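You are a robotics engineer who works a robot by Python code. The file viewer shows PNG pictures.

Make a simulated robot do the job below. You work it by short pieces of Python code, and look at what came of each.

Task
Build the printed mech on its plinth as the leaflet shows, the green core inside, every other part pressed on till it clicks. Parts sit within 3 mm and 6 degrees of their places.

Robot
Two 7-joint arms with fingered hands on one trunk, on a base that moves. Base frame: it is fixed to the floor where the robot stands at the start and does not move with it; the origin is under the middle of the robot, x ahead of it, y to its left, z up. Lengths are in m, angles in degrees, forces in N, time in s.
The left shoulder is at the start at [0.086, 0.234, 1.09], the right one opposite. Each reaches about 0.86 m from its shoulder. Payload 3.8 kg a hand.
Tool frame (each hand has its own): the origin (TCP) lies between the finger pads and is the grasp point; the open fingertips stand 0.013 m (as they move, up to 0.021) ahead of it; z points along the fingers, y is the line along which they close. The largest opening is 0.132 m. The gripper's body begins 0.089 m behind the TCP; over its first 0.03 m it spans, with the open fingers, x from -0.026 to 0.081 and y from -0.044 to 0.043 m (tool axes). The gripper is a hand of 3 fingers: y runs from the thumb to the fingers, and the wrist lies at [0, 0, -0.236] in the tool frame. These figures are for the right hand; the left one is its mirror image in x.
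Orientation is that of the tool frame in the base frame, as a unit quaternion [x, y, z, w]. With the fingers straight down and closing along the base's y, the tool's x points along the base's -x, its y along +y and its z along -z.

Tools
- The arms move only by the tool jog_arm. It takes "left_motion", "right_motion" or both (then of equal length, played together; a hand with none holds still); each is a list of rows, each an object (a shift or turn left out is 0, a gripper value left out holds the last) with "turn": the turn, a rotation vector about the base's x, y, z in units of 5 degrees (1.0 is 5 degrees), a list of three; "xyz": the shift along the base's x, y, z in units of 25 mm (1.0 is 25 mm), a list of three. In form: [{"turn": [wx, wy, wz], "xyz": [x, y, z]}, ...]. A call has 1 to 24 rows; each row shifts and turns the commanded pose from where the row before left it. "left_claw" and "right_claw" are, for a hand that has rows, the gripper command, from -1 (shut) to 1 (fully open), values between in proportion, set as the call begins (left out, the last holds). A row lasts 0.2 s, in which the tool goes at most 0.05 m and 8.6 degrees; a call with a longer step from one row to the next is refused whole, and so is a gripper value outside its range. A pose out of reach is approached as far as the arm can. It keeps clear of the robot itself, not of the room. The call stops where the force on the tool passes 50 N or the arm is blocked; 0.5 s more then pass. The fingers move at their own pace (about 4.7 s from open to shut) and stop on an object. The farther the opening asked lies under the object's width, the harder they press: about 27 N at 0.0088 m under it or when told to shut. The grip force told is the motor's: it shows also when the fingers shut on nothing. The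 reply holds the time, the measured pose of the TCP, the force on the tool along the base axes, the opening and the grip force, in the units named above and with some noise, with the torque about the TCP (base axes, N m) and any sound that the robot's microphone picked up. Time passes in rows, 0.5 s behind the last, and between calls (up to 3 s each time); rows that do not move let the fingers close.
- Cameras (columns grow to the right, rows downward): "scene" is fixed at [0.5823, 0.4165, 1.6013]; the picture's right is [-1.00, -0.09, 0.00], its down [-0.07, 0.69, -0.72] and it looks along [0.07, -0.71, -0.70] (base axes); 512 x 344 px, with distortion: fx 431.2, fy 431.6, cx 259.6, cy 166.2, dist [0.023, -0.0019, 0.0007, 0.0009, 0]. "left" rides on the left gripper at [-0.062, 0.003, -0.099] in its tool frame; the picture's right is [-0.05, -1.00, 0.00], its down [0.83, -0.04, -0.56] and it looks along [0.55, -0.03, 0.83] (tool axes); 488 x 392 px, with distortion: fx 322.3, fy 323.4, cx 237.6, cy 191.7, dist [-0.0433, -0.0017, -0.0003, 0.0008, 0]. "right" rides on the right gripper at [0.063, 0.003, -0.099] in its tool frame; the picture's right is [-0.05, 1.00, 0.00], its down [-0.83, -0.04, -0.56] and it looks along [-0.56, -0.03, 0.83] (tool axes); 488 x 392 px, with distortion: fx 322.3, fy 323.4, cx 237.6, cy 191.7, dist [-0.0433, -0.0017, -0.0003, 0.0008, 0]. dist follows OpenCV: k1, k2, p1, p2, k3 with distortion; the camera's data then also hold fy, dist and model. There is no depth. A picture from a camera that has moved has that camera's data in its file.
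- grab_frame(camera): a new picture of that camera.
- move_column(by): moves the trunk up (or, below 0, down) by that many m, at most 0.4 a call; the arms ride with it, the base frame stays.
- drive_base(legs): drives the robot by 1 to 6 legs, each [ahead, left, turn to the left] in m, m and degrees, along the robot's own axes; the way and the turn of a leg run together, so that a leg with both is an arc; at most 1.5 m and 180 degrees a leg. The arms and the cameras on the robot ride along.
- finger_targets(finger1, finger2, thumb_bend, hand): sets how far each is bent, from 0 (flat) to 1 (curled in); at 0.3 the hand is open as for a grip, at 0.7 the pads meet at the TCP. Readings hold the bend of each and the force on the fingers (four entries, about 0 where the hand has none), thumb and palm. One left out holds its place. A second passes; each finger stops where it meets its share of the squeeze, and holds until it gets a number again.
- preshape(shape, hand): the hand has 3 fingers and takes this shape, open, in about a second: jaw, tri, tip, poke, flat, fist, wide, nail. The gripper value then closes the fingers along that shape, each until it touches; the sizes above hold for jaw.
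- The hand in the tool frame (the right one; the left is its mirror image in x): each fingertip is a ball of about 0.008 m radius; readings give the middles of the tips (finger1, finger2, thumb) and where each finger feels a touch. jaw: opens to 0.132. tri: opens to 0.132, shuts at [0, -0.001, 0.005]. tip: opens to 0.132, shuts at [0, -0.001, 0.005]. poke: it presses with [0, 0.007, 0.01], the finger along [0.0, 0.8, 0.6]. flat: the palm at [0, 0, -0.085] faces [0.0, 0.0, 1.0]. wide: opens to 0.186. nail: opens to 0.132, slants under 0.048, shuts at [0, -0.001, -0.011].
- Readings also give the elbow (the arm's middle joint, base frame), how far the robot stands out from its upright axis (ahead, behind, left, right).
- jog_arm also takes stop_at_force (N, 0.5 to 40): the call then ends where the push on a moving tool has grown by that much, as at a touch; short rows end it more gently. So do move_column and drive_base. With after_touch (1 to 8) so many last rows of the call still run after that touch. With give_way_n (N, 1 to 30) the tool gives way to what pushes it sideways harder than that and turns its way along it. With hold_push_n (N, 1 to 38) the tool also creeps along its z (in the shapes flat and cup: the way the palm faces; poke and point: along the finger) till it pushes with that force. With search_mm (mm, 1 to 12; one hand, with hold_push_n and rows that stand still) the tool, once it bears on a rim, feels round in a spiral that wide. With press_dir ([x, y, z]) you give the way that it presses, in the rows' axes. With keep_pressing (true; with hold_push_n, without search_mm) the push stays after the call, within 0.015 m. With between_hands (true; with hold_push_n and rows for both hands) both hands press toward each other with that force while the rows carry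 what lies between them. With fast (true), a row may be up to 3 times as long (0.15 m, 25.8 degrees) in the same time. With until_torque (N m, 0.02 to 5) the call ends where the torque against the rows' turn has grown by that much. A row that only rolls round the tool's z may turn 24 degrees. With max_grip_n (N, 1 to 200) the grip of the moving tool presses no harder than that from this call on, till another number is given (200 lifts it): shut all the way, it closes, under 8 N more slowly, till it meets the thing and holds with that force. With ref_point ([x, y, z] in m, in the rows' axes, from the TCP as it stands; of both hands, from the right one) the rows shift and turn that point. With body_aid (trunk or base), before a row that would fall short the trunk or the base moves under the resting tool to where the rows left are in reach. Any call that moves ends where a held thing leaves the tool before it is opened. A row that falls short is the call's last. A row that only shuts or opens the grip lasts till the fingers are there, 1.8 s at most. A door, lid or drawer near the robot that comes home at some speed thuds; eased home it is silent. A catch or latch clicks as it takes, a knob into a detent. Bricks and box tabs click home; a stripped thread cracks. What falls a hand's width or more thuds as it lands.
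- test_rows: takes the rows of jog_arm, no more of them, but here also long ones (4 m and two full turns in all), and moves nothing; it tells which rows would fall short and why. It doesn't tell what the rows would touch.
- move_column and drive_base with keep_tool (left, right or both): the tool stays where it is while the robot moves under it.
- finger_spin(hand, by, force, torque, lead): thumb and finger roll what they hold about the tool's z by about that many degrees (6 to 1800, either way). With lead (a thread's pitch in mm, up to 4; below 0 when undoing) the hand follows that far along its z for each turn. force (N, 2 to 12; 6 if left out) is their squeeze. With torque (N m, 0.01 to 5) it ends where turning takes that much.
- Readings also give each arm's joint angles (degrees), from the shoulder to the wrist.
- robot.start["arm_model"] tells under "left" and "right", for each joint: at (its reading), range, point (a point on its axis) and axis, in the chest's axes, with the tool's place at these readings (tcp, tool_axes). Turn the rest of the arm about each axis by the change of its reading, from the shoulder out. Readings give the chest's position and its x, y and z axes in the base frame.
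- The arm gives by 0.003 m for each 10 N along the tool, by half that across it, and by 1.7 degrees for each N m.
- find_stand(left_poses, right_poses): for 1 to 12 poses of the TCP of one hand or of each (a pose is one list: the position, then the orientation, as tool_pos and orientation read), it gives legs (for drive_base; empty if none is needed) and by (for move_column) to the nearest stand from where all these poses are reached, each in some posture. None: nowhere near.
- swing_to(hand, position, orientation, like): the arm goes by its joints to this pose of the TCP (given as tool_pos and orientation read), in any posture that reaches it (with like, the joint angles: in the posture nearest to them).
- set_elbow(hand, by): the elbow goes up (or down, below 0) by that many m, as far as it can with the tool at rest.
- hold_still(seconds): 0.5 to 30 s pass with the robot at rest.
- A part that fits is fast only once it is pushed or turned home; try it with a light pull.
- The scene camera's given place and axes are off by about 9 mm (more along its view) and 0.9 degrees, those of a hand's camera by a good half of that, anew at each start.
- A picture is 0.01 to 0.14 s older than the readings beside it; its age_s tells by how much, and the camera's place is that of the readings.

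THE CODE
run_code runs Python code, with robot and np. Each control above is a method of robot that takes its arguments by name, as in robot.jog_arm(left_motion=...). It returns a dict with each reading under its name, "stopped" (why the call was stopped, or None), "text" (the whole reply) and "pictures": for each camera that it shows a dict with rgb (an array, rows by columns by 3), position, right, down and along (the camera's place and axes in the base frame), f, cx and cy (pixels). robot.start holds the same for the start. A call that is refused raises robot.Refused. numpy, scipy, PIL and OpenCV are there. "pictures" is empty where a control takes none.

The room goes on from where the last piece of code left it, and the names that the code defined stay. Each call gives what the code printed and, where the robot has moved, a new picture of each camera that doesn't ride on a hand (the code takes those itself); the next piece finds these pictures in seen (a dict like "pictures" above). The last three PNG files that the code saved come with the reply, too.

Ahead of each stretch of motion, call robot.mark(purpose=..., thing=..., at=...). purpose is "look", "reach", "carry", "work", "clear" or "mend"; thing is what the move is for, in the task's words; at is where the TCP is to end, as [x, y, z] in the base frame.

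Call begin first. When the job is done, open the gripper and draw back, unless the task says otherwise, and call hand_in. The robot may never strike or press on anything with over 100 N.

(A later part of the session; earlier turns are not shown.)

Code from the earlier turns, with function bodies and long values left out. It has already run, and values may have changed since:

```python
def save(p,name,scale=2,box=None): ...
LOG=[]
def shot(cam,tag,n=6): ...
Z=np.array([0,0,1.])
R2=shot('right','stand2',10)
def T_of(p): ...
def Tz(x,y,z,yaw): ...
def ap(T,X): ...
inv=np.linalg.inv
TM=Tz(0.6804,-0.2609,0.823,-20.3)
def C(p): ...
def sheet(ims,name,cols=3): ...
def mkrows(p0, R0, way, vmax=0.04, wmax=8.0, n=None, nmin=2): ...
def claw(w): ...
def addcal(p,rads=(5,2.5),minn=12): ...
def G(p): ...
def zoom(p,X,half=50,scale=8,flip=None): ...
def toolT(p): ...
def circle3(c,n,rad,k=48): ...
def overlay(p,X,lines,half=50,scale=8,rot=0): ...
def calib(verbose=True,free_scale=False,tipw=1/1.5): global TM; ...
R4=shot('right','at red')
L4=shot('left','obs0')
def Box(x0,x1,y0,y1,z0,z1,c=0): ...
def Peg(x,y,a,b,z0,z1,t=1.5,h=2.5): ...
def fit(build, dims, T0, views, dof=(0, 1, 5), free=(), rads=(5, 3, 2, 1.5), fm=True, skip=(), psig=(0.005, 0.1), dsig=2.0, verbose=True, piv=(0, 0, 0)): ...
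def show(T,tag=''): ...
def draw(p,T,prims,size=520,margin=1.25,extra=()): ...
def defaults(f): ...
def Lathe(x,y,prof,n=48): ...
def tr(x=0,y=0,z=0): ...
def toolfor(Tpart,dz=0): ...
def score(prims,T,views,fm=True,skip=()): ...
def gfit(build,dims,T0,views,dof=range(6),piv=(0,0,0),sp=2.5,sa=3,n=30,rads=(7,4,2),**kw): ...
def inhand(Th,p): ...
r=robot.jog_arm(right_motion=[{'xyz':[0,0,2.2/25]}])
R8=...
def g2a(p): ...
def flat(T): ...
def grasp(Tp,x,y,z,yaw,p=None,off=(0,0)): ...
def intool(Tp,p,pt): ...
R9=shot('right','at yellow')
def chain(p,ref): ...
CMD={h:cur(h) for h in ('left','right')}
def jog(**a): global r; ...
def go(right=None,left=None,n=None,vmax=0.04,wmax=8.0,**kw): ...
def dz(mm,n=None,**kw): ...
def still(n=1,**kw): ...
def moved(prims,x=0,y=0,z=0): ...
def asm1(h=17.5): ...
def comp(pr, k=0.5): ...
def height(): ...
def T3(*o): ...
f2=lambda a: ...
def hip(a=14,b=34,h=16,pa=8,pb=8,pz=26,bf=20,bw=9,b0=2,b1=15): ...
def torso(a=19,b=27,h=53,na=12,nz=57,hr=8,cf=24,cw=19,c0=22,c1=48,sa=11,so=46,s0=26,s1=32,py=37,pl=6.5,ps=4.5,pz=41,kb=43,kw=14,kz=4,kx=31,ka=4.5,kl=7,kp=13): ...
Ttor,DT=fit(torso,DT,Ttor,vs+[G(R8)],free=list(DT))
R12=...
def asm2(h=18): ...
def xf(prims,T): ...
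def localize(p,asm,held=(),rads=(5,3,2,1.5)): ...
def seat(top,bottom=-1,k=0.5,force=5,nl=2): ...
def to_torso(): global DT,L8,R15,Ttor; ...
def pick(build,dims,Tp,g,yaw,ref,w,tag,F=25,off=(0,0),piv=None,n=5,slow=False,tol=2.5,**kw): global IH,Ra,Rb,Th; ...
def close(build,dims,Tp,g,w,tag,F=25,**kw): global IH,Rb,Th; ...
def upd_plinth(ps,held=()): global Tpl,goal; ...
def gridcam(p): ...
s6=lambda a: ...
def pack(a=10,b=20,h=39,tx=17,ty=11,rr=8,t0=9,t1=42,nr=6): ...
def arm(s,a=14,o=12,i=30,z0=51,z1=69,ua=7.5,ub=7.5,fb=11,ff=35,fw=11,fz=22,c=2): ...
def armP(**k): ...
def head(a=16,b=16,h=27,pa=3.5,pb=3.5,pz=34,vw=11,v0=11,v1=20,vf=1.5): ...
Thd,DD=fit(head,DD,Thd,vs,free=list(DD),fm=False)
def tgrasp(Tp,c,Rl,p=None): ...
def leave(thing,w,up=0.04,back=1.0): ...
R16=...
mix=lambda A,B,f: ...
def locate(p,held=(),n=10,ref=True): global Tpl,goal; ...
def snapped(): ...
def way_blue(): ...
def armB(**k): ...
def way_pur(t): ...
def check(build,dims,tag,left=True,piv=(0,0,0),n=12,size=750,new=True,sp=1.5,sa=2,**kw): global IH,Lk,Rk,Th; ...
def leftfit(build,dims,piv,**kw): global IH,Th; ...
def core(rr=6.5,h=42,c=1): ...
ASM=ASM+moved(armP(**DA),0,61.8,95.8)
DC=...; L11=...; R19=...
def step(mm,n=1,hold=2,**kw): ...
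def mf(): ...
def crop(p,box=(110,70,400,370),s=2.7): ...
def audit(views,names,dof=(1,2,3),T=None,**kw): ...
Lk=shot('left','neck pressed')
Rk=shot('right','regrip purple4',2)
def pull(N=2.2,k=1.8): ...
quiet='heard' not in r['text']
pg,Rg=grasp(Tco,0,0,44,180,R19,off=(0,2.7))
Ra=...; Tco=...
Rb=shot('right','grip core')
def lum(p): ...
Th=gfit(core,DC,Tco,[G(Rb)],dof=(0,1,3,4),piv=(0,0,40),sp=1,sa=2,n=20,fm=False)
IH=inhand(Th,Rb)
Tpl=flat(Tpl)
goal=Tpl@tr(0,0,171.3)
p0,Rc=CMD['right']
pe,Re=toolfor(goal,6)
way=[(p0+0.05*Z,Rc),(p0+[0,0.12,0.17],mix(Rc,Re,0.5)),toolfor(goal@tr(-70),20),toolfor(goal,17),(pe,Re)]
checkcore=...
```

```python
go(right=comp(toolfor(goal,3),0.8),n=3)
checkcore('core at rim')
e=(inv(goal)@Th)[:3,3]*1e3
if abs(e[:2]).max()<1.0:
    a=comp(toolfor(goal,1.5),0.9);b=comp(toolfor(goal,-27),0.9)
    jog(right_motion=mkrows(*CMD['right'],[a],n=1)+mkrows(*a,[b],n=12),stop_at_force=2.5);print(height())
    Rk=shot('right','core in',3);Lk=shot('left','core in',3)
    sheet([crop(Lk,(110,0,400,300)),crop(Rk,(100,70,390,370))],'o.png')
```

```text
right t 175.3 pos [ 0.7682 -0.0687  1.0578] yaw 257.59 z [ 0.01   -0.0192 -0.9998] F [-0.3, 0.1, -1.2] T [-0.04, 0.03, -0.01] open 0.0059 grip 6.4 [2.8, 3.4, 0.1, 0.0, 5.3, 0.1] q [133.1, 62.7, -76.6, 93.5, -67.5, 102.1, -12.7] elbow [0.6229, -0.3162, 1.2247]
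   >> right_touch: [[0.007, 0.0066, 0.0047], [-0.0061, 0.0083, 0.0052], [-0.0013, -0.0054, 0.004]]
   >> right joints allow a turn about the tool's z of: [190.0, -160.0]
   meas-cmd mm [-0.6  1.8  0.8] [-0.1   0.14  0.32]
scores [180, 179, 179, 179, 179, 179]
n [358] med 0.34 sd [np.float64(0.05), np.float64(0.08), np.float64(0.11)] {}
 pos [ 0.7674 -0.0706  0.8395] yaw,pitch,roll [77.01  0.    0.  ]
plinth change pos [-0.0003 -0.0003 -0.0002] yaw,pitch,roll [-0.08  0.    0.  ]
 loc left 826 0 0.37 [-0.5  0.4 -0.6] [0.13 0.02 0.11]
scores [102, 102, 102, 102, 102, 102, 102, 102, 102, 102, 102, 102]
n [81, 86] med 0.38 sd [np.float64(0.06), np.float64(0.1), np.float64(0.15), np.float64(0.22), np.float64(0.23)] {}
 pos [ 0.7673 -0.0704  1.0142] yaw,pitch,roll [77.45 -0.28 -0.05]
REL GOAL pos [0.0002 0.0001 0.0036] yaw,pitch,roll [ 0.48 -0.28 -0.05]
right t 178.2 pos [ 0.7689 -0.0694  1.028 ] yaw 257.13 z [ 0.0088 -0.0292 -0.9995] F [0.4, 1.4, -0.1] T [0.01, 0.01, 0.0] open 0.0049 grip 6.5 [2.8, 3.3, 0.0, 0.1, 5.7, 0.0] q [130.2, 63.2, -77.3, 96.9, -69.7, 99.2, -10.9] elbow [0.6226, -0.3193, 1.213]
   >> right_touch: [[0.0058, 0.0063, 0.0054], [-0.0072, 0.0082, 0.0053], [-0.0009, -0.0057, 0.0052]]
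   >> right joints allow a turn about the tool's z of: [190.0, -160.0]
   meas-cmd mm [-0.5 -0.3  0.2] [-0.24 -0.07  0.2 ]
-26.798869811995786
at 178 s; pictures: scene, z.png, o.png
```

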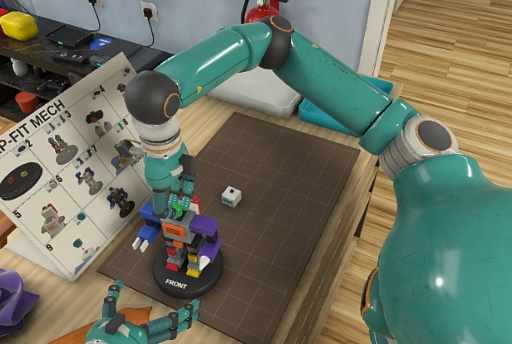

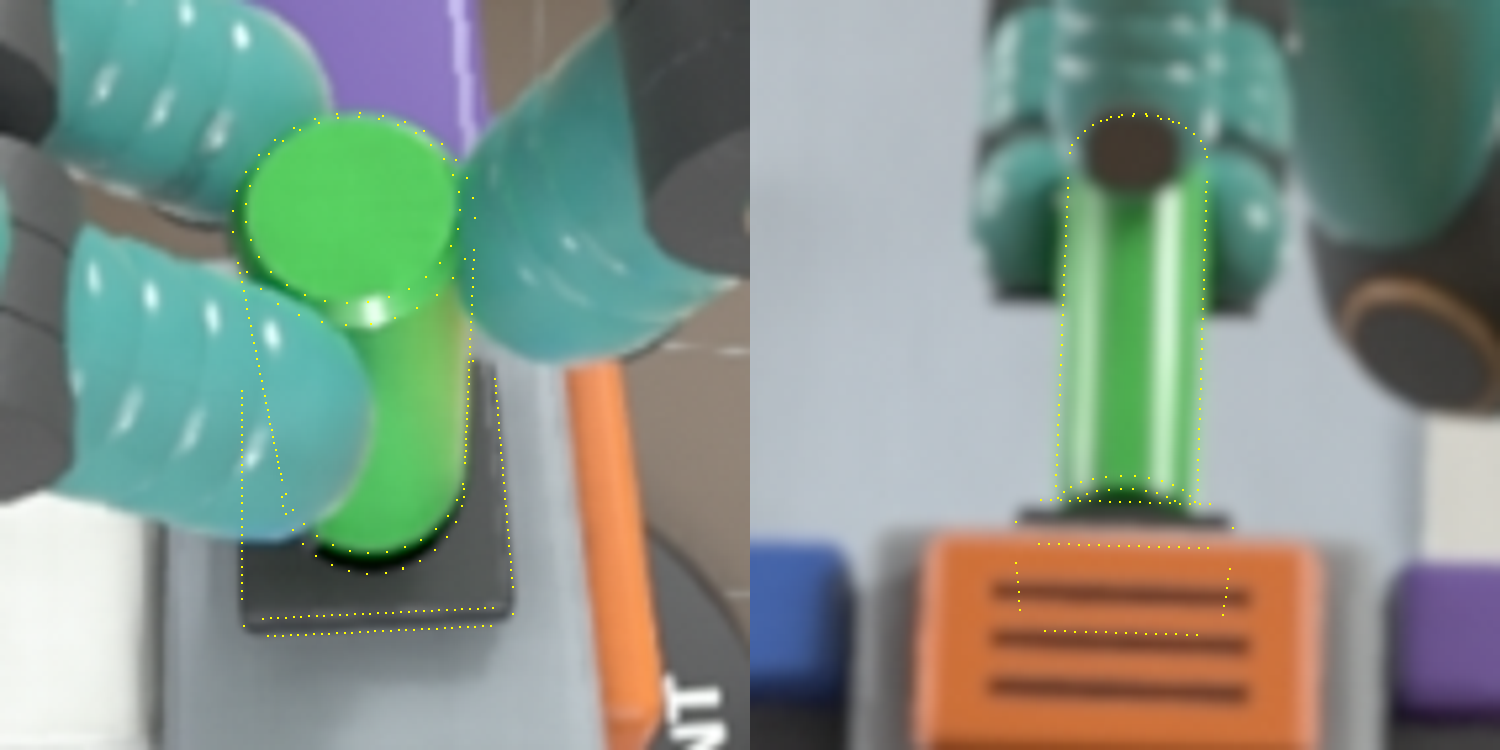

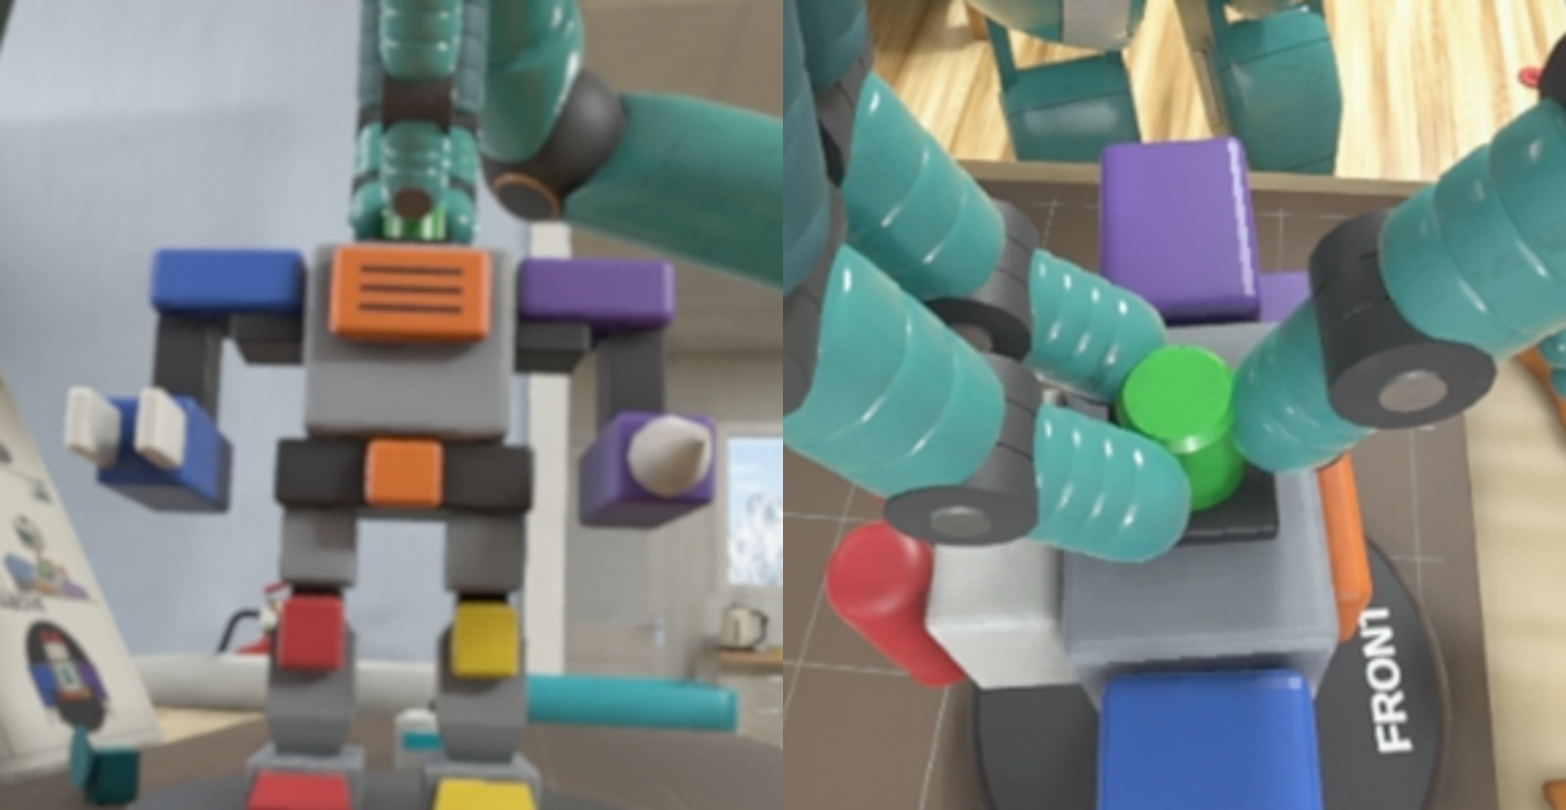

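```python
leave('green core',0.022,back=1.5)
Rk=shot('right','core released',4);Lk=shot('left','core released',4);locate(Rk,n=4);localize(Lk,ASM)
best=[]
for top in np.arange(2,22,0.5):
    pr=[Lathe(0,0,[(8,171.3),(8,171.3+top-1),(7,171.3+top)],32)];best.append((round(score(pr,Tpl,[G(Rk)],fm=False),1),top))
print(sorted(best)[::-1][:4]);top=sorted(best)[-1][1]
ims=[draw(G(p),Tpl,[Lathe(0,0,[(8,171.3),(8,171.3+top-1),(7,171.3+top)],32)],500,2.2) for p in (Rk,Lk)]
Rh=[p for p in LOG if p['tag']=='above torso'][0]
q=dict(G(Rh));q['rgb']=(255*(q['rgb']/255)**0.6)
for dep in (30,): ims.append(overlay(q,ap(Ttor,[0,0,0.05]),[ap(flat(Ttor),circle3([0,0,0.057-d*1e-3],Z,0.0083)) for d in (0,25,30,35)],25,10,180))
sheet(ims,'z.png')
```

```text
right t 179.3 pos [ 0.768  -0.0701  1.0254] yaw 257.13 z [ 0.0088 -0.0292 -0.9995] F [-1.1, -0.6, 0.4] T [0.02, 0.0, 0.0] open 0.0202 grip 0.0 [0.0, 0.0, 0.0, 0.1, 0.0, 0.1] q [130.0, 63.2, -77.4, 97.1, -69.8, 99.0, -10.9] elbow [0.6211, -0.3211, 1.2113]
   >> left_mean force: [-0.1, -0.05, 0.05]
   >> right_mean force: [0.03, 0.4, 0.07]
   >> right joints allow a turn about the tool's z of: [190.0, -160.0]
   meas-cmd mm [ 1.1 -0.4  0.8] [-0.38 -0.1   0.23]
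scores [207, 207, 207, 207]
n [375] med 0.28 sd [np.float64(0.04), np.float64(0.05), np.float64(0.08)] {}
 pos [ 0.767  -0.0705  0.8395] yaw,pitch,roll [77.24  0.    0.  ]
plinth change pos [-0.      0.0002  0.0005] yaw,pitch,roll [0.23 0.   0.  ]
 loc left 828 0 0.38 [-1.3  0.5 -0.4] [0.03 0.14 0.11]
[(np.float64(29.5), np.float64(14.0)), (np.float64(26.7), np.float64(13.5)), (np.float64(23.2), np.float64(14.5)), (np.float64(22.6), np.float64(13.0))]
at 179 s; pictures: scene, z.png
```

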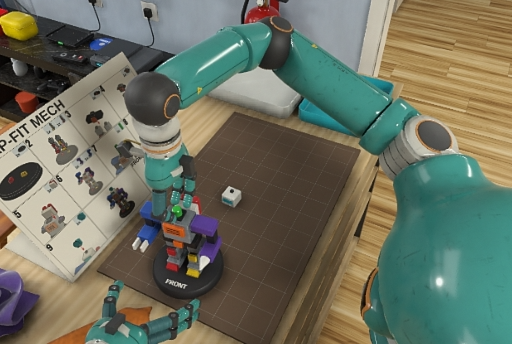

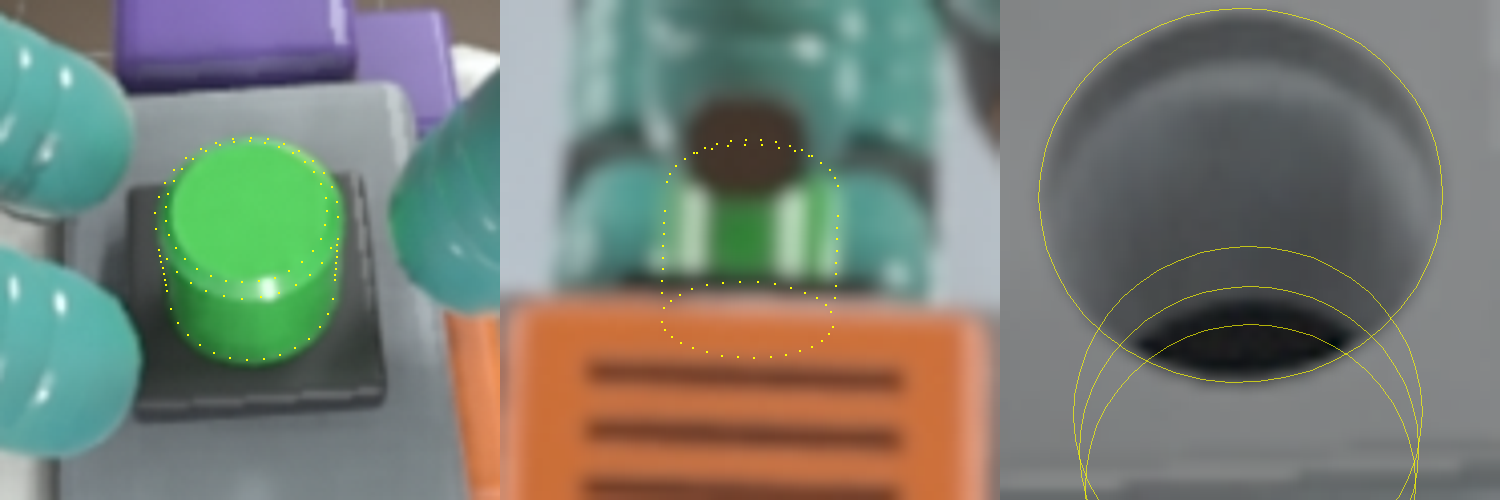

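```python
def head(a=17,b=17,h=28,x0=-3,pa=3.5,pb=3.5,pz=35,vw=12.5,v0=12,v1=20,vf=1.5): return [Box(-a,a,-b,b,0,h,1.5),Peg(x0,0,pa,pb,h,pz,1.3,1.6),Box(a,a+vf,-vw,vw,v0,v1,0.3)]
DD=defaults(head)
Thd,DD=fit(head,DD,flat(Thd),[G(p) for p in (R16,R2,R9,L4,R8)],free=list(DD),fm=False)
CORE=[Lathe(0,0,[(8,171.4),(8,184.3),(7,185.3)],32)]
p0,Rc=CMD['right'];pg,Rg=grasp(Thd,0.7,0,21,180)
robot.mark(purpose='reach',thing='head',at=pg.tolist())
way=[(p0+0.03*Z,Rc),(p0+[-0.03,-0.12,0.025],mix(Rc,Rg,0.6)),(pg+0.12*Z,Rg),(pg+0.04*Z,Rg)]
if go(right=way+[(pg,Rg)],test=True):
    go(right=way,vmax=0.03,right_claw=claw(0.052))
    R20=shot('right','above head');L13=shot('left','core done');addcal(R20);calib(False)
    Thd,DD=fit(head,DD,flat(Thd),[G(p) for p in (R20,R16,R2,R9,L4,R8)],free=list(DD),fm=False)
    print(intool(Thd,R20,(0.7,0,21)))
    sheet([draw(G(p),Thd,head(**DD),500) for p in (R20,R16,R9)],'z.png');sheet([crop(L13,(110,20,400,370),2)],'o.png')
```

```text
n [137, 52, 83, 57, 76] med 0.18 sd [np.float64(0.07), np.float64(0.06), np.float64(0.3)] {'a': 16.8, 'b': 16.9, 'h': 28.0, 'x0': -3.1, 'pa': 3.4, 'pb': 3.4, 'pz': 35.2, 'vw': 12.7, 'v0': 12.8, 'v1': 20.1, 'vf': 2.4}
 pos [ 0.7049 -0.2559  0.8395] yaw,pitch,roll [66.11  0.    0.  ]
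11 every row is in reach
right fingertips at the last pose, as now bent (base frame): [[0.709, -0.279, 0.856], [0.687, -0.27, 0.855], [0.714, -0.239, 0.856]]
right t 182.4 pos [ 0.7059 -0.2568  0.9014] yaw 246.35 z [-0.0004 -0.002  -1.    ] F [-0.3, -0.3, -0.2] T [-0.02, 0.01, 0.02] open 0.0504 grip 0.1 [0.0, 0.0, 0.0, 0.0, 0.0, 0.1] q [113.0, 97.7, -84.1, 120.5, -77.7, 82.3, -17.0] elbow [0.4901, -0.4603, 1.1739]
   >> right joints allow a turn about the tool's z of: [190.0, -150.0]
   meas-cmd mm [ 0.1 -0.3  1.2] [-0.23 -0.02  0.22]
above head 82 0.084 [ 0.4 -0.1 -0.3] [0.04 0.02 0.03]
mat [  0.6714  -0.2564   0.8395 -20.6306   0.    ] [0.0001 0.0001 0.0004 0.0307 0.    ] cost 90.2
scene [  5.5 -13.7   8.5] [-0.38  0.09 -0.05] [1.  1.1 0.7]
right [1.2 3.4 5.6] [-0.02  0.42  0.18] [0.1 0.2 0.4]
left [-0.2  3.  -3.5] [-0.01  0.01  0.28] [0.4 0.5 0.3]
n [127, 136, 52, 82, 56, 78] med 0.21 sd [np.float64(0.05), np.float64(0.05), np.float64(0.21)] {'a': 16.9, 'b': 16.8, 'h': 28.0, 'x0': -3.0, 'pa': 3.4, 'pb': 3.5, 'pz': 35.2, 'vw': 12.7, 'v0': 12.8, 'v1': 20.0, 'vf': 2.4}
 pos [ 0.7048 -0.256   0.8395] yaw,pitch,roll [66.14  0.    0.  ]
[-0.59 -0.18 40.93]
at 182 s; pictures: scene, z.png, o.png
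```

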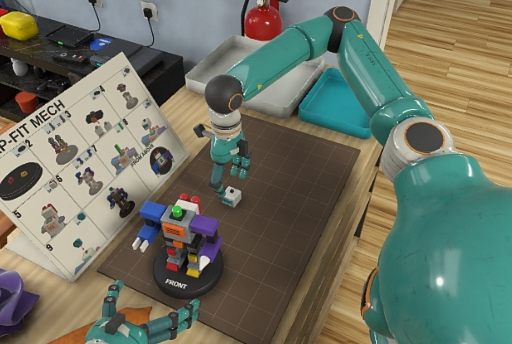

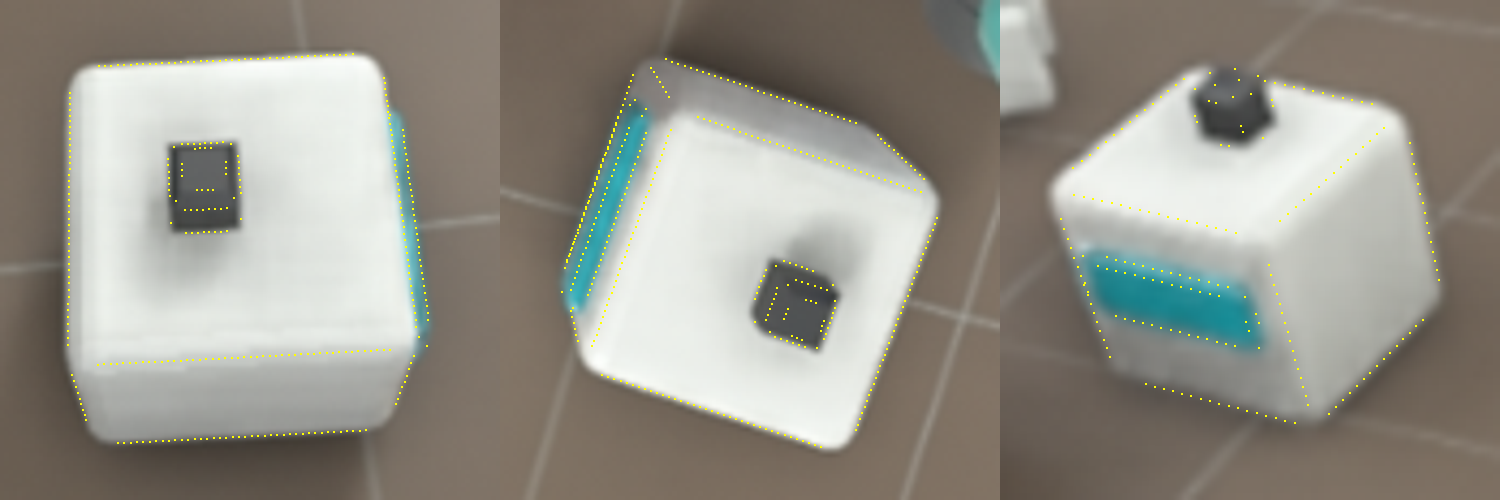

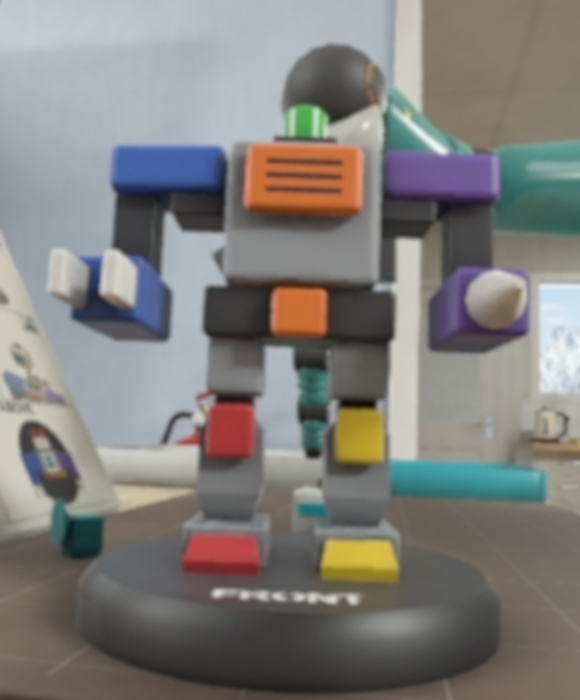

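```python
ASM=ASM+CORE
if pick(head,DD,Thd,(1.2,0,20),180,R20,0.027,'head',F=20,tol=2.6,fm=False,n=6):
    Tpl=flat(Tpl);goal=Tpl@tr(0,0,166.3)
    p0,Rc=CMD['right'];pe,Re=toolfor(goal,25)
    robot.mark(purpose='carry',thing='head',at=toolfor(goal)[0].tolist())
    way=[(p0+0.07*Z,Rc),(p0+[0.025,0.05,0.18],mix(Rc,Re,0.6)),toolfor(goal@tr(-65),36),toolfor(goal,34),(pe,Re)]
    if go(right=way,test=True,vmax=0.03):
        go(right=way,vmax=0.03)
        check(head,DD,'head over core',piv=(0,0,18),n=20,fm=False)
        q=dict(G(Lk));q['rgb']=255*(q['rgb']/255)**0.7
        sheet([zoom(q,ap(Th,[0,0,0.0]),40,9)[0].rotate(180),draw(G(Rk),Th,head(**DD),720,1.8)],'o.png')
```

```text
right t 183.8 pos [ 0.704  -0.2568  0.8612] yaw 246.35 z [-0.0004 -0.002  -1.    ] F [0.1, 0.6, 0.4] T [-0.02, 0.02, 0.01] open 0.0504 grip 0.0 [0.1, 0.1, 0.0, 0.0, 0.0, 0.0] q [108.2, 96.5, -85.8, 121.4, -82.0, 77.0, -15.9] elbow [0.4963, -0.4622, 1.1604]
   >> right joints allow a turn about the tool's z of: [180.0, -150.0]
   meas-cmd mm [ 0.4 -0.5  0.4] [-0.07  0.01  0.28]
at head 52 0.075 [-0.8  0.2  0.9] [-0.02 -0.03 -0.  ]
mat [  0.6715  -0.2564   0.8395 -20.6341   0.    ] [0.0001 0.0001 0.0004 0.0306 0.    ] cost 92.7
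scene [  5.4 -13.7   8.6] [-0.38  0.09 -0.04] [1.  1.1 0.7]
right [1.2 3.4 5.7] [-0.02  0.41  0.18] [0.1 0.2 0.4]
left [-0.2  3.  -3.5] [-0.01  0.01  0.28] [0.4 0.5 0.3]
n [138] med 0.13 sd [np.float64(0.03), np.float64(0.04), np.float64(0.22)] {}
 pos [ 0.7048 -0.2561  0.8395] yaw,pitch,roll [66.2  0.   0. ]
in tool [ 0.35 -0.56  1.47]
right t 184.9 pos [ 0.704  -0.257   0.8615] yaw 246.35 z [-0.0004 -0.002  -1.    ] F [-0.6, 0.4, -0.5] T [0.01, 0.01, 0.04] open 0.0337 grip 19.5 [9.0, 8.8, 0.0, 0.0, 17.7, 0.0] q [108.2, 96.5, -85.8, 121.4, -82.0, 77.0, -15.9] elbow [0.4963, -0.4622, 1.1604]
   >> left_mean force: [-0.03, 0.04, -0.02]
   >> right_mean force: [-0.16, 0.07, 0.11]
   >> right_touch: [[0.0105, 0.0198, 0.0047], [-0.0121, 0.0192, 0.005], [0.0002, -0.0163, 0.0032]]
   >> right joints allow a turn about the tool's z of: [180.0, -150.0]
   meas-cmd mm [ 0.5 -0.8  0.7] [-0.09 -0.04  0.27]
[[0.0121, 0.0247, 0.0054], [-0.0119, 0.0238, 0.0045], [0.0004, -0.0228, 0.0033]]
scores [121, 121, 121, 121, 88, 85, 84, 84, 83, 83, 78, 73]
n [158] med 0.11 sd [np.float64(0.04), np.float64(0.1), np.float64(0.14), np.float64(0.24), np.float64(0.27), np.float64(0.22)] {}
 pos [ 0.7042 -0.2577  0.84  ] yaw,pitch,roll [66.36 -1.44 -0.22]
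moved by grip pos [-0.0017 -0.0001  0.0006] yaw,pitch,roll [ 0.16 -1.44 -0.22]
13 every row is in reach
right fingertips at the last pose, as now bent (base frame): [[0.776, -0.096, 1.047], [0.752, -0.091, 1.047], [0.774, -0.047, 1.048]]
right t 188.0 pos [ 0.7698 -0.0697  1.0501] yaw 257.26 z [-0.0091 -0.0272 -0.9996] F [0.3, -0.1, 0.5] T [-0.01, -0.03, 0.05] open 0.0334 grip 20.2 [8.9, 8.7, 0.0, 0.1, 17.8, 0.1] q [132.5, 62.2, -76.8, 92.8, -67.5, 102.4, -12.7] elbow [0.6256, -0.3139, 1.2231]
   >> right_touch: [[0.0111, 0.018, 0.0042], [-0.0118, 0.019, 0.0055], [0.0003, -0.0163, 0.0022]]
   >> right joints allow a turn about the tool's z of: [190.0, -160.0]
   meas-cmd mm [ 3.  -0.4 -1.8] [-0.13  0.04  0.06]
scores [125, 125, 125, 124, 124, 123]
n [253] med 0.36 sd [np.float64(0.07), np.float64(0.1), np.float64(0.13)] {}
 pos [ 0.7679 -0.0708  0.8395] yaw,pitch,roll [77.04  0.    0.  ]
plinth change pos [-0.0001 -0.0008 -0.0003] yaw,pitch,roll [-0.2  0.   0. ]
 loc left 856 0 0.38 [ 0.   0.1 -1.1] [0.   0.02 0.11]
scores [121, 121, 120, 120, 120, 120, 120, 101, 101, 95, 95, 95]
n [166] med 0.11 sd [np.float64(0.05), np.float64(0.1), np.float64(0.15), np.float64(0.23), np.float64(0.31), np.float64(0.23)] {}
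 pos [ 0.7697 -0.0705  1.0297] yaw,pitch,roll [77.21  0.07  0.37]
right only pos [ 0.0007 -0.0017  0.0242] yaw,pitch,roll [0.21 0.07 0.37]
REL GOAL pos [ 0.0007 -0.0017  0.0242] yaw,pitch,roll [0.29 0.06 0.36]
at 188 s; pictures: scene, g.png, z.png, o.png
```

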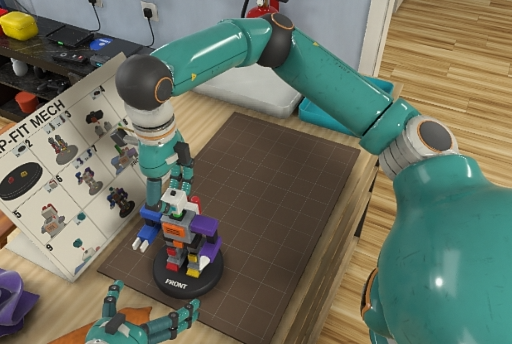

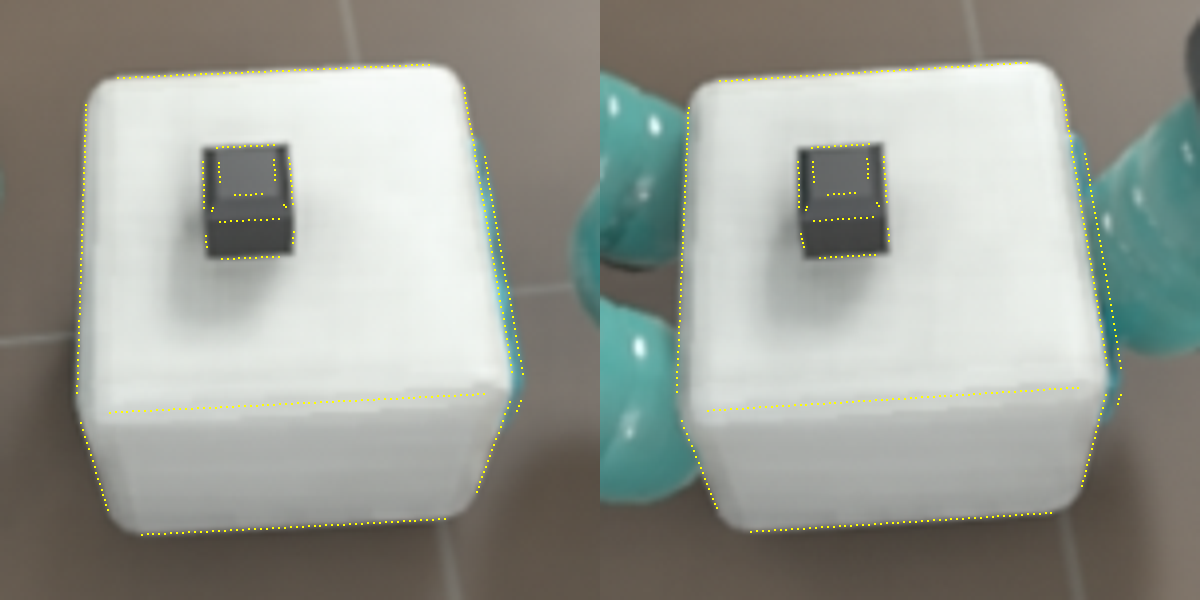

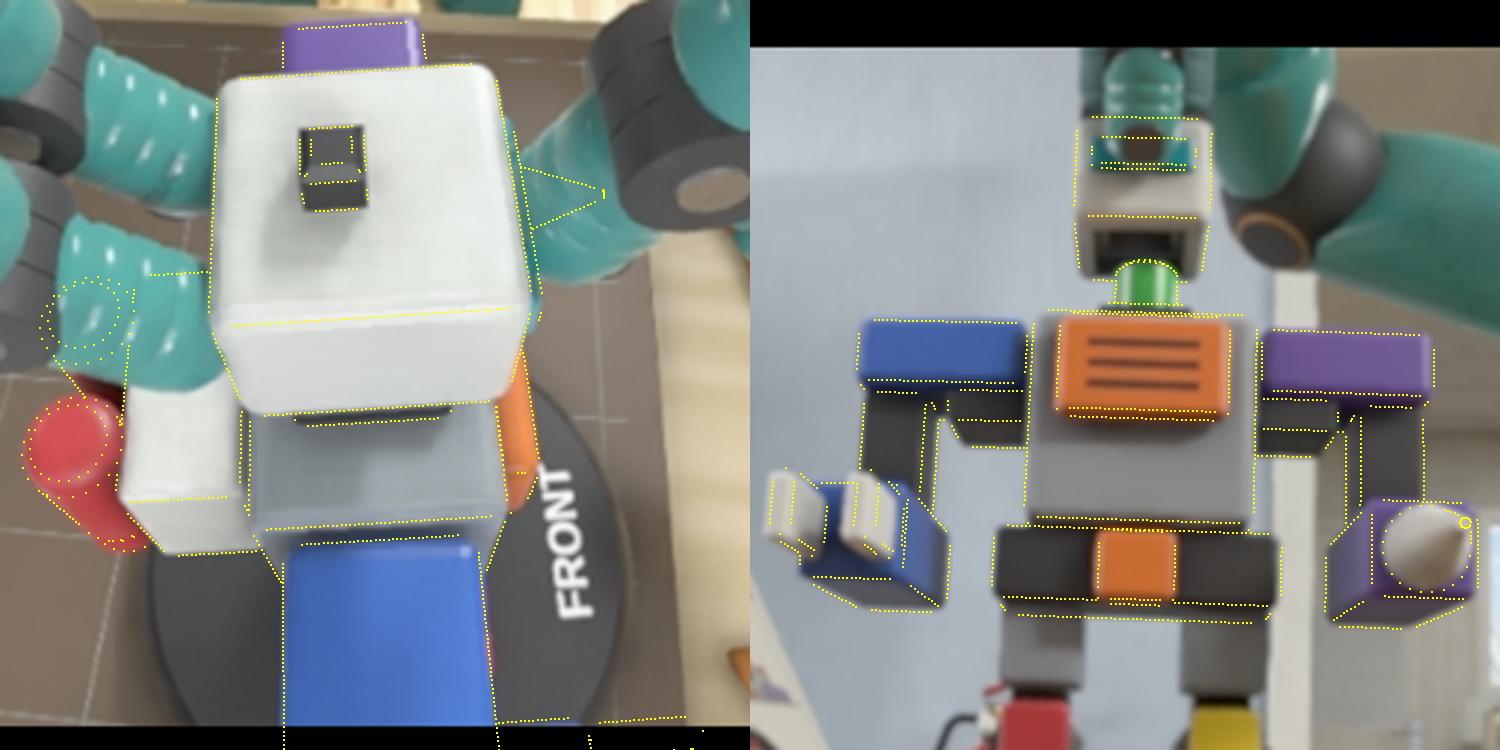

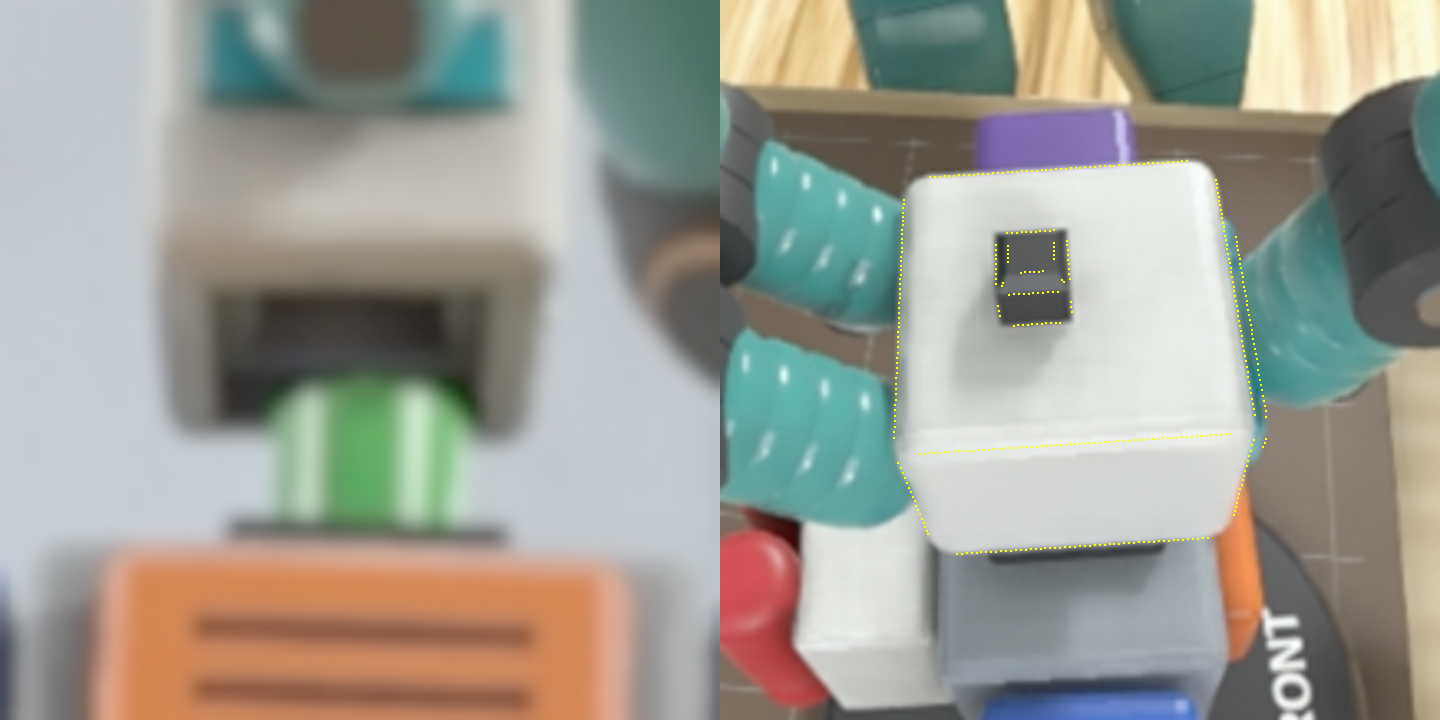

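```python
go(right=[comp(toolfor(goal,21),0.7),comp(toolfor(goal,15),0.7)],n=4,stop_at_force=2.5)
check(head,DD,'head low',piv=(0,0,18),n=10,fm=False)
e=(inv(goal)@Th)[:3,3]*1e3
if abs(e[:2]).max()<1.3 and not r['stopped']:
    go(right=[comp(toolfor(goal,14),0.9),comp(toolfor(goal,7),0.9)],n=5,stop_at_force=2.5)
    check(head,DD,'head at neck',piv=(0,0,18),n=10,fm=False)
```

```text
right t 189.2 pos [ 0.7679 -0.0698  1.0415] yaw 257.26 z [-0.0091 -0.0272 -0.9996] F [0.7, -0.9, -0.2] T [-0.03, 0.0, 0.0] open 0.0334 grip 20.0 [9.1, 8.8, 0.1, 0.0, 17.7, 0.0] q [131.5, 62.8, -76.9, 94.6, -68.0, 101.2, -12.0] elbow [0.6241, -0.3168, 1.2163]
   >> right_touch: [[0.0108, 0.0186, 0.004], [-0.0122, 0.0188, 0.0044], [0.0002, -0.017, 0.0029]]
   >> right joints allow a turn about the tool's z of: [190.0, -160.0]
   meas-cmd mm [-0.   0.2 -0.5] [-0.02  0.36  0.34]
scores [149, 149, 149, 149, 149, 148]
n [281] med 0.26 sd [np.float64(0.05), np.float64(0.06), np.float64(0.09)] {}
 pos [ 0.7676 -0.0707  0.8395] yaw,pitch,roll [77.19  0.    0.  ]
plinth change pos [0.     0.0003 0.0004] yaw,pitch,roll [0.18 0.   0.  ]
 loc left 838 0 0.37 [-1.1  0.3 -0.7] [0.03 0.23 0.12]
scores [122, 122, 74, 71, 68, 68, 68, 66, 42, 37]
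n [166] med 0.1 sd [np.float64(0.05), np.float64(0.09), np.float64(0.15), np.float64(0.22), np.float64(0.3), np.float64(0.23)] {}
 pos [ 0.7676 -0.071   1.0193] yaw,pitch,roll [77.27  0.11  0.35]
right only pos [-0.0003  0.      0.0135] yaw,pitch,roll [0.09 0.11 0.35]
REL GOAL pos [-0.0002 -0.      0.0136] yaw,pitch,roll [ 0.04 -0.01  0.39]
right t 190.6 pos [ 0.7684 -0.0676  1.0335] yaw 257.25 z [-0.0009 -0.0261 -0.9997] F [-0.4, 0.3, 0.5] T [0.01, -0.02, 0.0] open 0.0334 grip 19.8 [9.0, 8.7, 0.0, 0.0, 17.7, 0.1] q [130.9, 63.1, -77.0, 95.8, -68.7, 100.3, -11.4] elbow [0.6235, -0.3221, 1.2149]
   >> right_touch: [[0.0113, 0.0196, 0.0048], [-0.0125, 0.0191, 0.0041], [-0.0002, -0.0173, 0.0033]]
   >> right joints allow a turn about the tool's z of: [190.0, -160.0]
   meas-cmd mm [ 0.9 -0.6  0.7] [0.1  0.13 0.26]
scores [139, 139, 139, 139, 76, 61]
n [272] med 0.33 sd [np.float64(0.05), np.float64(0.08), np.float64(0.09)] {}
 pos [ 0.7673 -0.0706  0.8395] yaw,pitch,roll [77.13  0.    0.  ]
plinth change pos [-0.      0.0004  0.0003] yaw,pitch,roll [-0.03  0.    0.  ]
 loc left 828 0 0.36 [-0.8  0.2 -0.3] [0.04 0.06 0.1 ]
scores [123, 123, 123, 122, 104, 88, 73, 66, 57, 40]
n [163] med 0.09 sd [np.float64(0.05), np.float64(0.09), np.float64(0.15), np.float64(0.22), np.float64(0.28), np.float64(0.24)] {}
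 pos [ 0.7667 -0.0708  1.0134] yaw,pitch,roll [77.25 -0.06 -0.2 ]
right only pos [-0.0003  0.0006  0.0072] yaw,pitch,roll [ 0.11 -0.06 -0.2 ]
REL GOAL pos [-0.0002  0.0005  0.0073] yaw,pitch,roll [ 0.11 -0.16 -0.16]
at 191 s; pictures: scene, z.png
```

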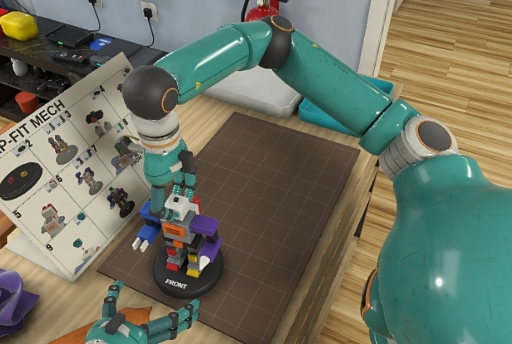

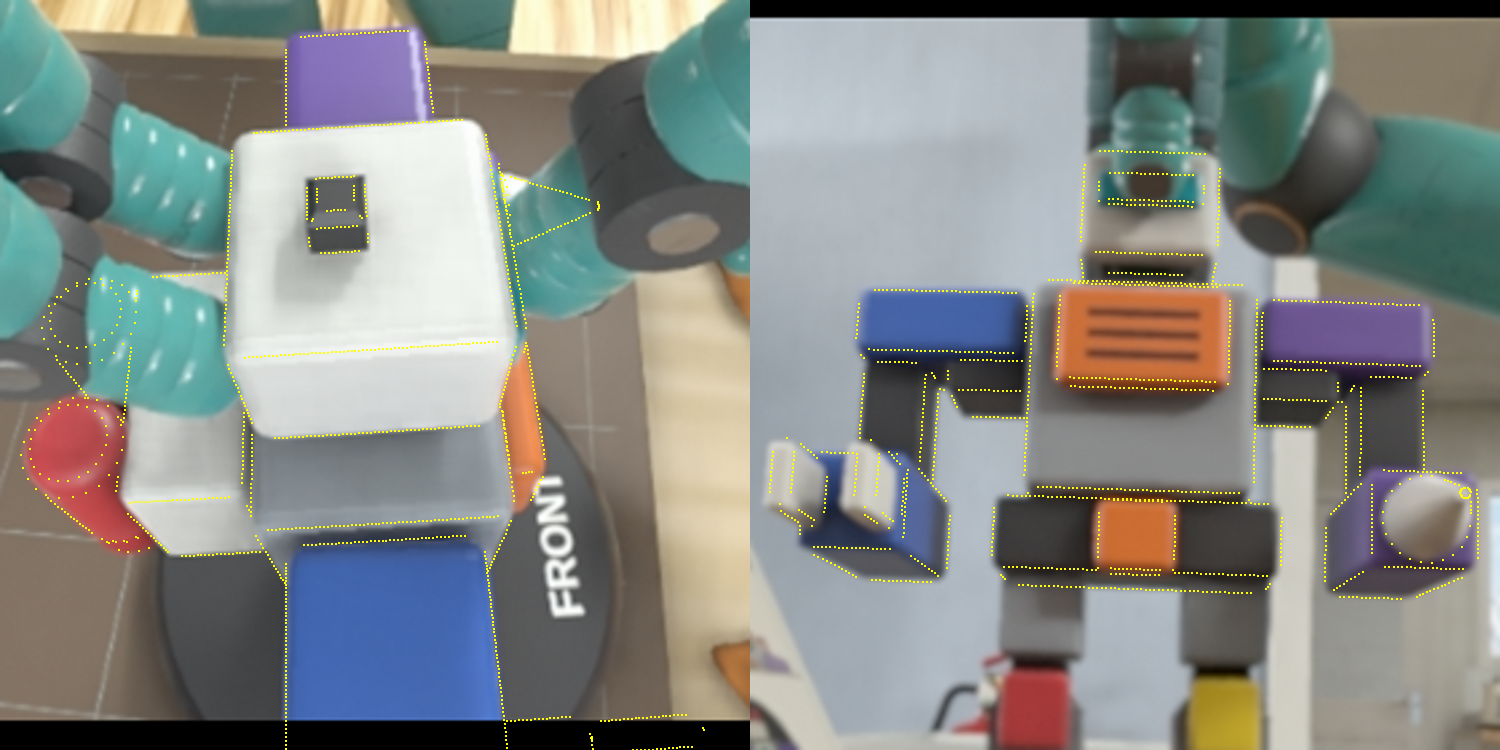

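```python
robot.mark(purpose='work',thing='head',at=toolfor(goal)[0].tolist())
seat(6.3,bottom=-1,k=0.9,nl=1)
sn=snapped()
if not sn and height()<3.8: step(-max(height(),0)-2.5,4,stop_at_force=10);sn=snapped()
check(head,DD,'head pressed',piv=(0,0,18),n=10,fm=False)
```

```text
right t 192.4 pos [ 0.7684 -0.0695  1.0313] yaw 256.56 z [-0.0018 -0.032  -0.9995] F [0.7, 0.4, 2.1] T [0.01, 0.06, -0.03] open 0.0334 grip 19.7 [8.8, 8.3, 0.0, 0.1, 16.9, 0.0] q [130.6, 62.8, -77.2, 95.7, -69.2, 100.3, -10.9] elbow [0.6239, -0.3185, 1.2133]
   >> right_touch: [[0.0109, 0.0183, 0.0044], [-0.0124, 0.0187, 0.0049], [-0.0002, -0.0171, 0.003]]
   >> right joints allow a turn about the tool's z of: [190.0, -160.0]
   >> stopped in row 6 (right hand): the force on the tool changed by as much as was asked; the commanded pose now lies on the row's line, as far along as the tool got
   meas-cmd mm [ 1.2 -0.6  5.6] [-0.26  0.01 -0.09]
height 4.6
scores [136, 135, 135, 135, 134, 133]
n [278] med 0.35 sd [np.float64(0.05), np.float64(0.09), np.float64(0.08)] {}
 pos [ 0.7676 -0.0706  0.8395] yaw,pitch,roll [77.15  0.    0.  ]
plinth change pos [ 0.0002 -0.0004  0.    ] yaw,pitch,roll [-0.01  0.    0.  ]
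 loc left 823 0 0.36 [-0.2  0.3 -0.3] [ 0.07  0.01 -0.  ]
scores [119, 96, 96, 89, 84, 74, 67, 66, 52, 44]
n [156] med 0.1 sd [np.float64(0.05), np.float64(0.09), np.float64(0.15), np.float64(0.22), np.float64(0.32), np.float64(0.25)] {}
 pos [ 0.7682 -0.0707  1.0098] yaw,pitch,roll [76.74  0.71  1.53]
right only pos [ 0.     -0.0005  0.0036] yaw,pitch,roll [-0.39  0.71  1.53]
REL GOAL pos [-0.     -0.0005  0.0036] yaw,pitch,roll [-0.33  0.75  1.55]
at 192 s; pictures: scene, z.png
```

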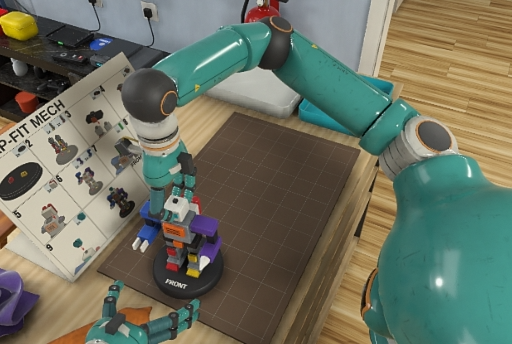

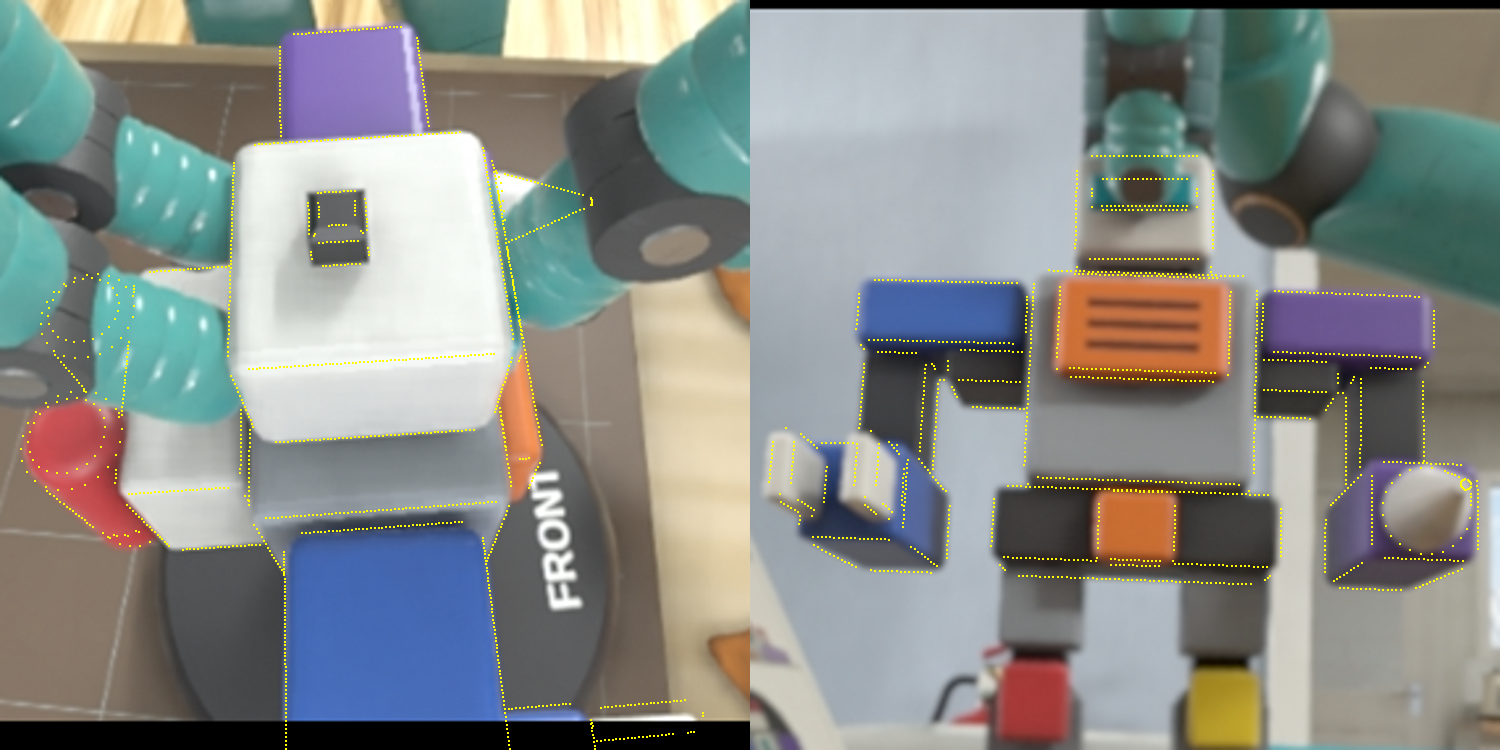

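```python
d=goal[:3,:3]@np.array([0,0.0009,0])
jog(right_motion=[{'xyz':(d/0.025).tolist()},{'xyz':[0,0,0]}]+[{'xyz':[0,0,-0.8/25]}]*3+[{'xyz':[0,0,0]}]*2,stop_at_force=4);print(height())
check(head,DD,'head nudged',piv=(0,0,18),n=10,fm=False)
```

```text
right t 194.2 pos [ 0.7681 -0.0693  1.0313] yaw 256.56 z [-0.0018 -0.032  -0.9995] F [0.2, 0.0, 2.1] T [0.03, 0.03, 0.0] open 0.033 grip 19.4 [8.7, 8.7, 0.0, 0.1, 17.1, 0.0] q [130.6, 62.8, -77.1, 95.8, -69.2, 100.3, -10.8] elbow [0.6226, -0.319, 1.2104]
   >> left_mean force: [0.84, -0.64, -0.61]
   >> right_mean force: [2.02, -3.13, 6.39]
   >> right_touch: [[0.0116, 0.0182, 0.005], [-0.012, 0.017, 0.0033], [-0.0007, -0.0178, 0.004]]
   >> right joints allow a turn about the tool's z of: [190.0, -160.0]
   >> stopped in row 7 (right hand): the force on the tool changed by as much as was asked; the commanded pose now lies on the row's line, as far along as the tool got
   meas-cmd mm [ 0.5 -0.1  2.4] [-0.01  0.    0.01]
3.5821517004562717
scores [138, 138, 137, 137, 137, 136]
n [289] med 0.38 sd [np.float64(0.05), np.float64(0.09), np.float64(0.09)] {}
 pos [ 0.7677 -0.0706  0.8395] yaw,pitch,roll [77.11  0.    0.  ]
plinth change pos [-0.     -0.0001  0.0002] yaw,pitch,roll [-0.05  0.    0.  ]
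 loc left 821 0 0.35 [-0.1  0.2 -0. ] [0.05 0.01 0.02]
scores [119, 119, 119, 100, 100, 100, 100, 94, 92, 70]
n [155] med 0.11 sd [np.float64(0.05), np.float64(0.09), np.float64(0.15), np.float64(0.22), np.float64(0.32), np.float64(0.25)] {}
 pos [ 0.7679 -0.0706  1.0099] yaw,pitch,roll [76.67  0.76  1.62]
right only pos [ 0.0001 -0.0001  0.0035] yaw,pitch,roll [-0.41  0.76  1.62]
REL GOAL pos [ 0.0001 -0.0001  0.0035] yaw,pitch,roll [-0.35  0.72  1.6 ]
at 194 s; pictures: scene, z.png
```

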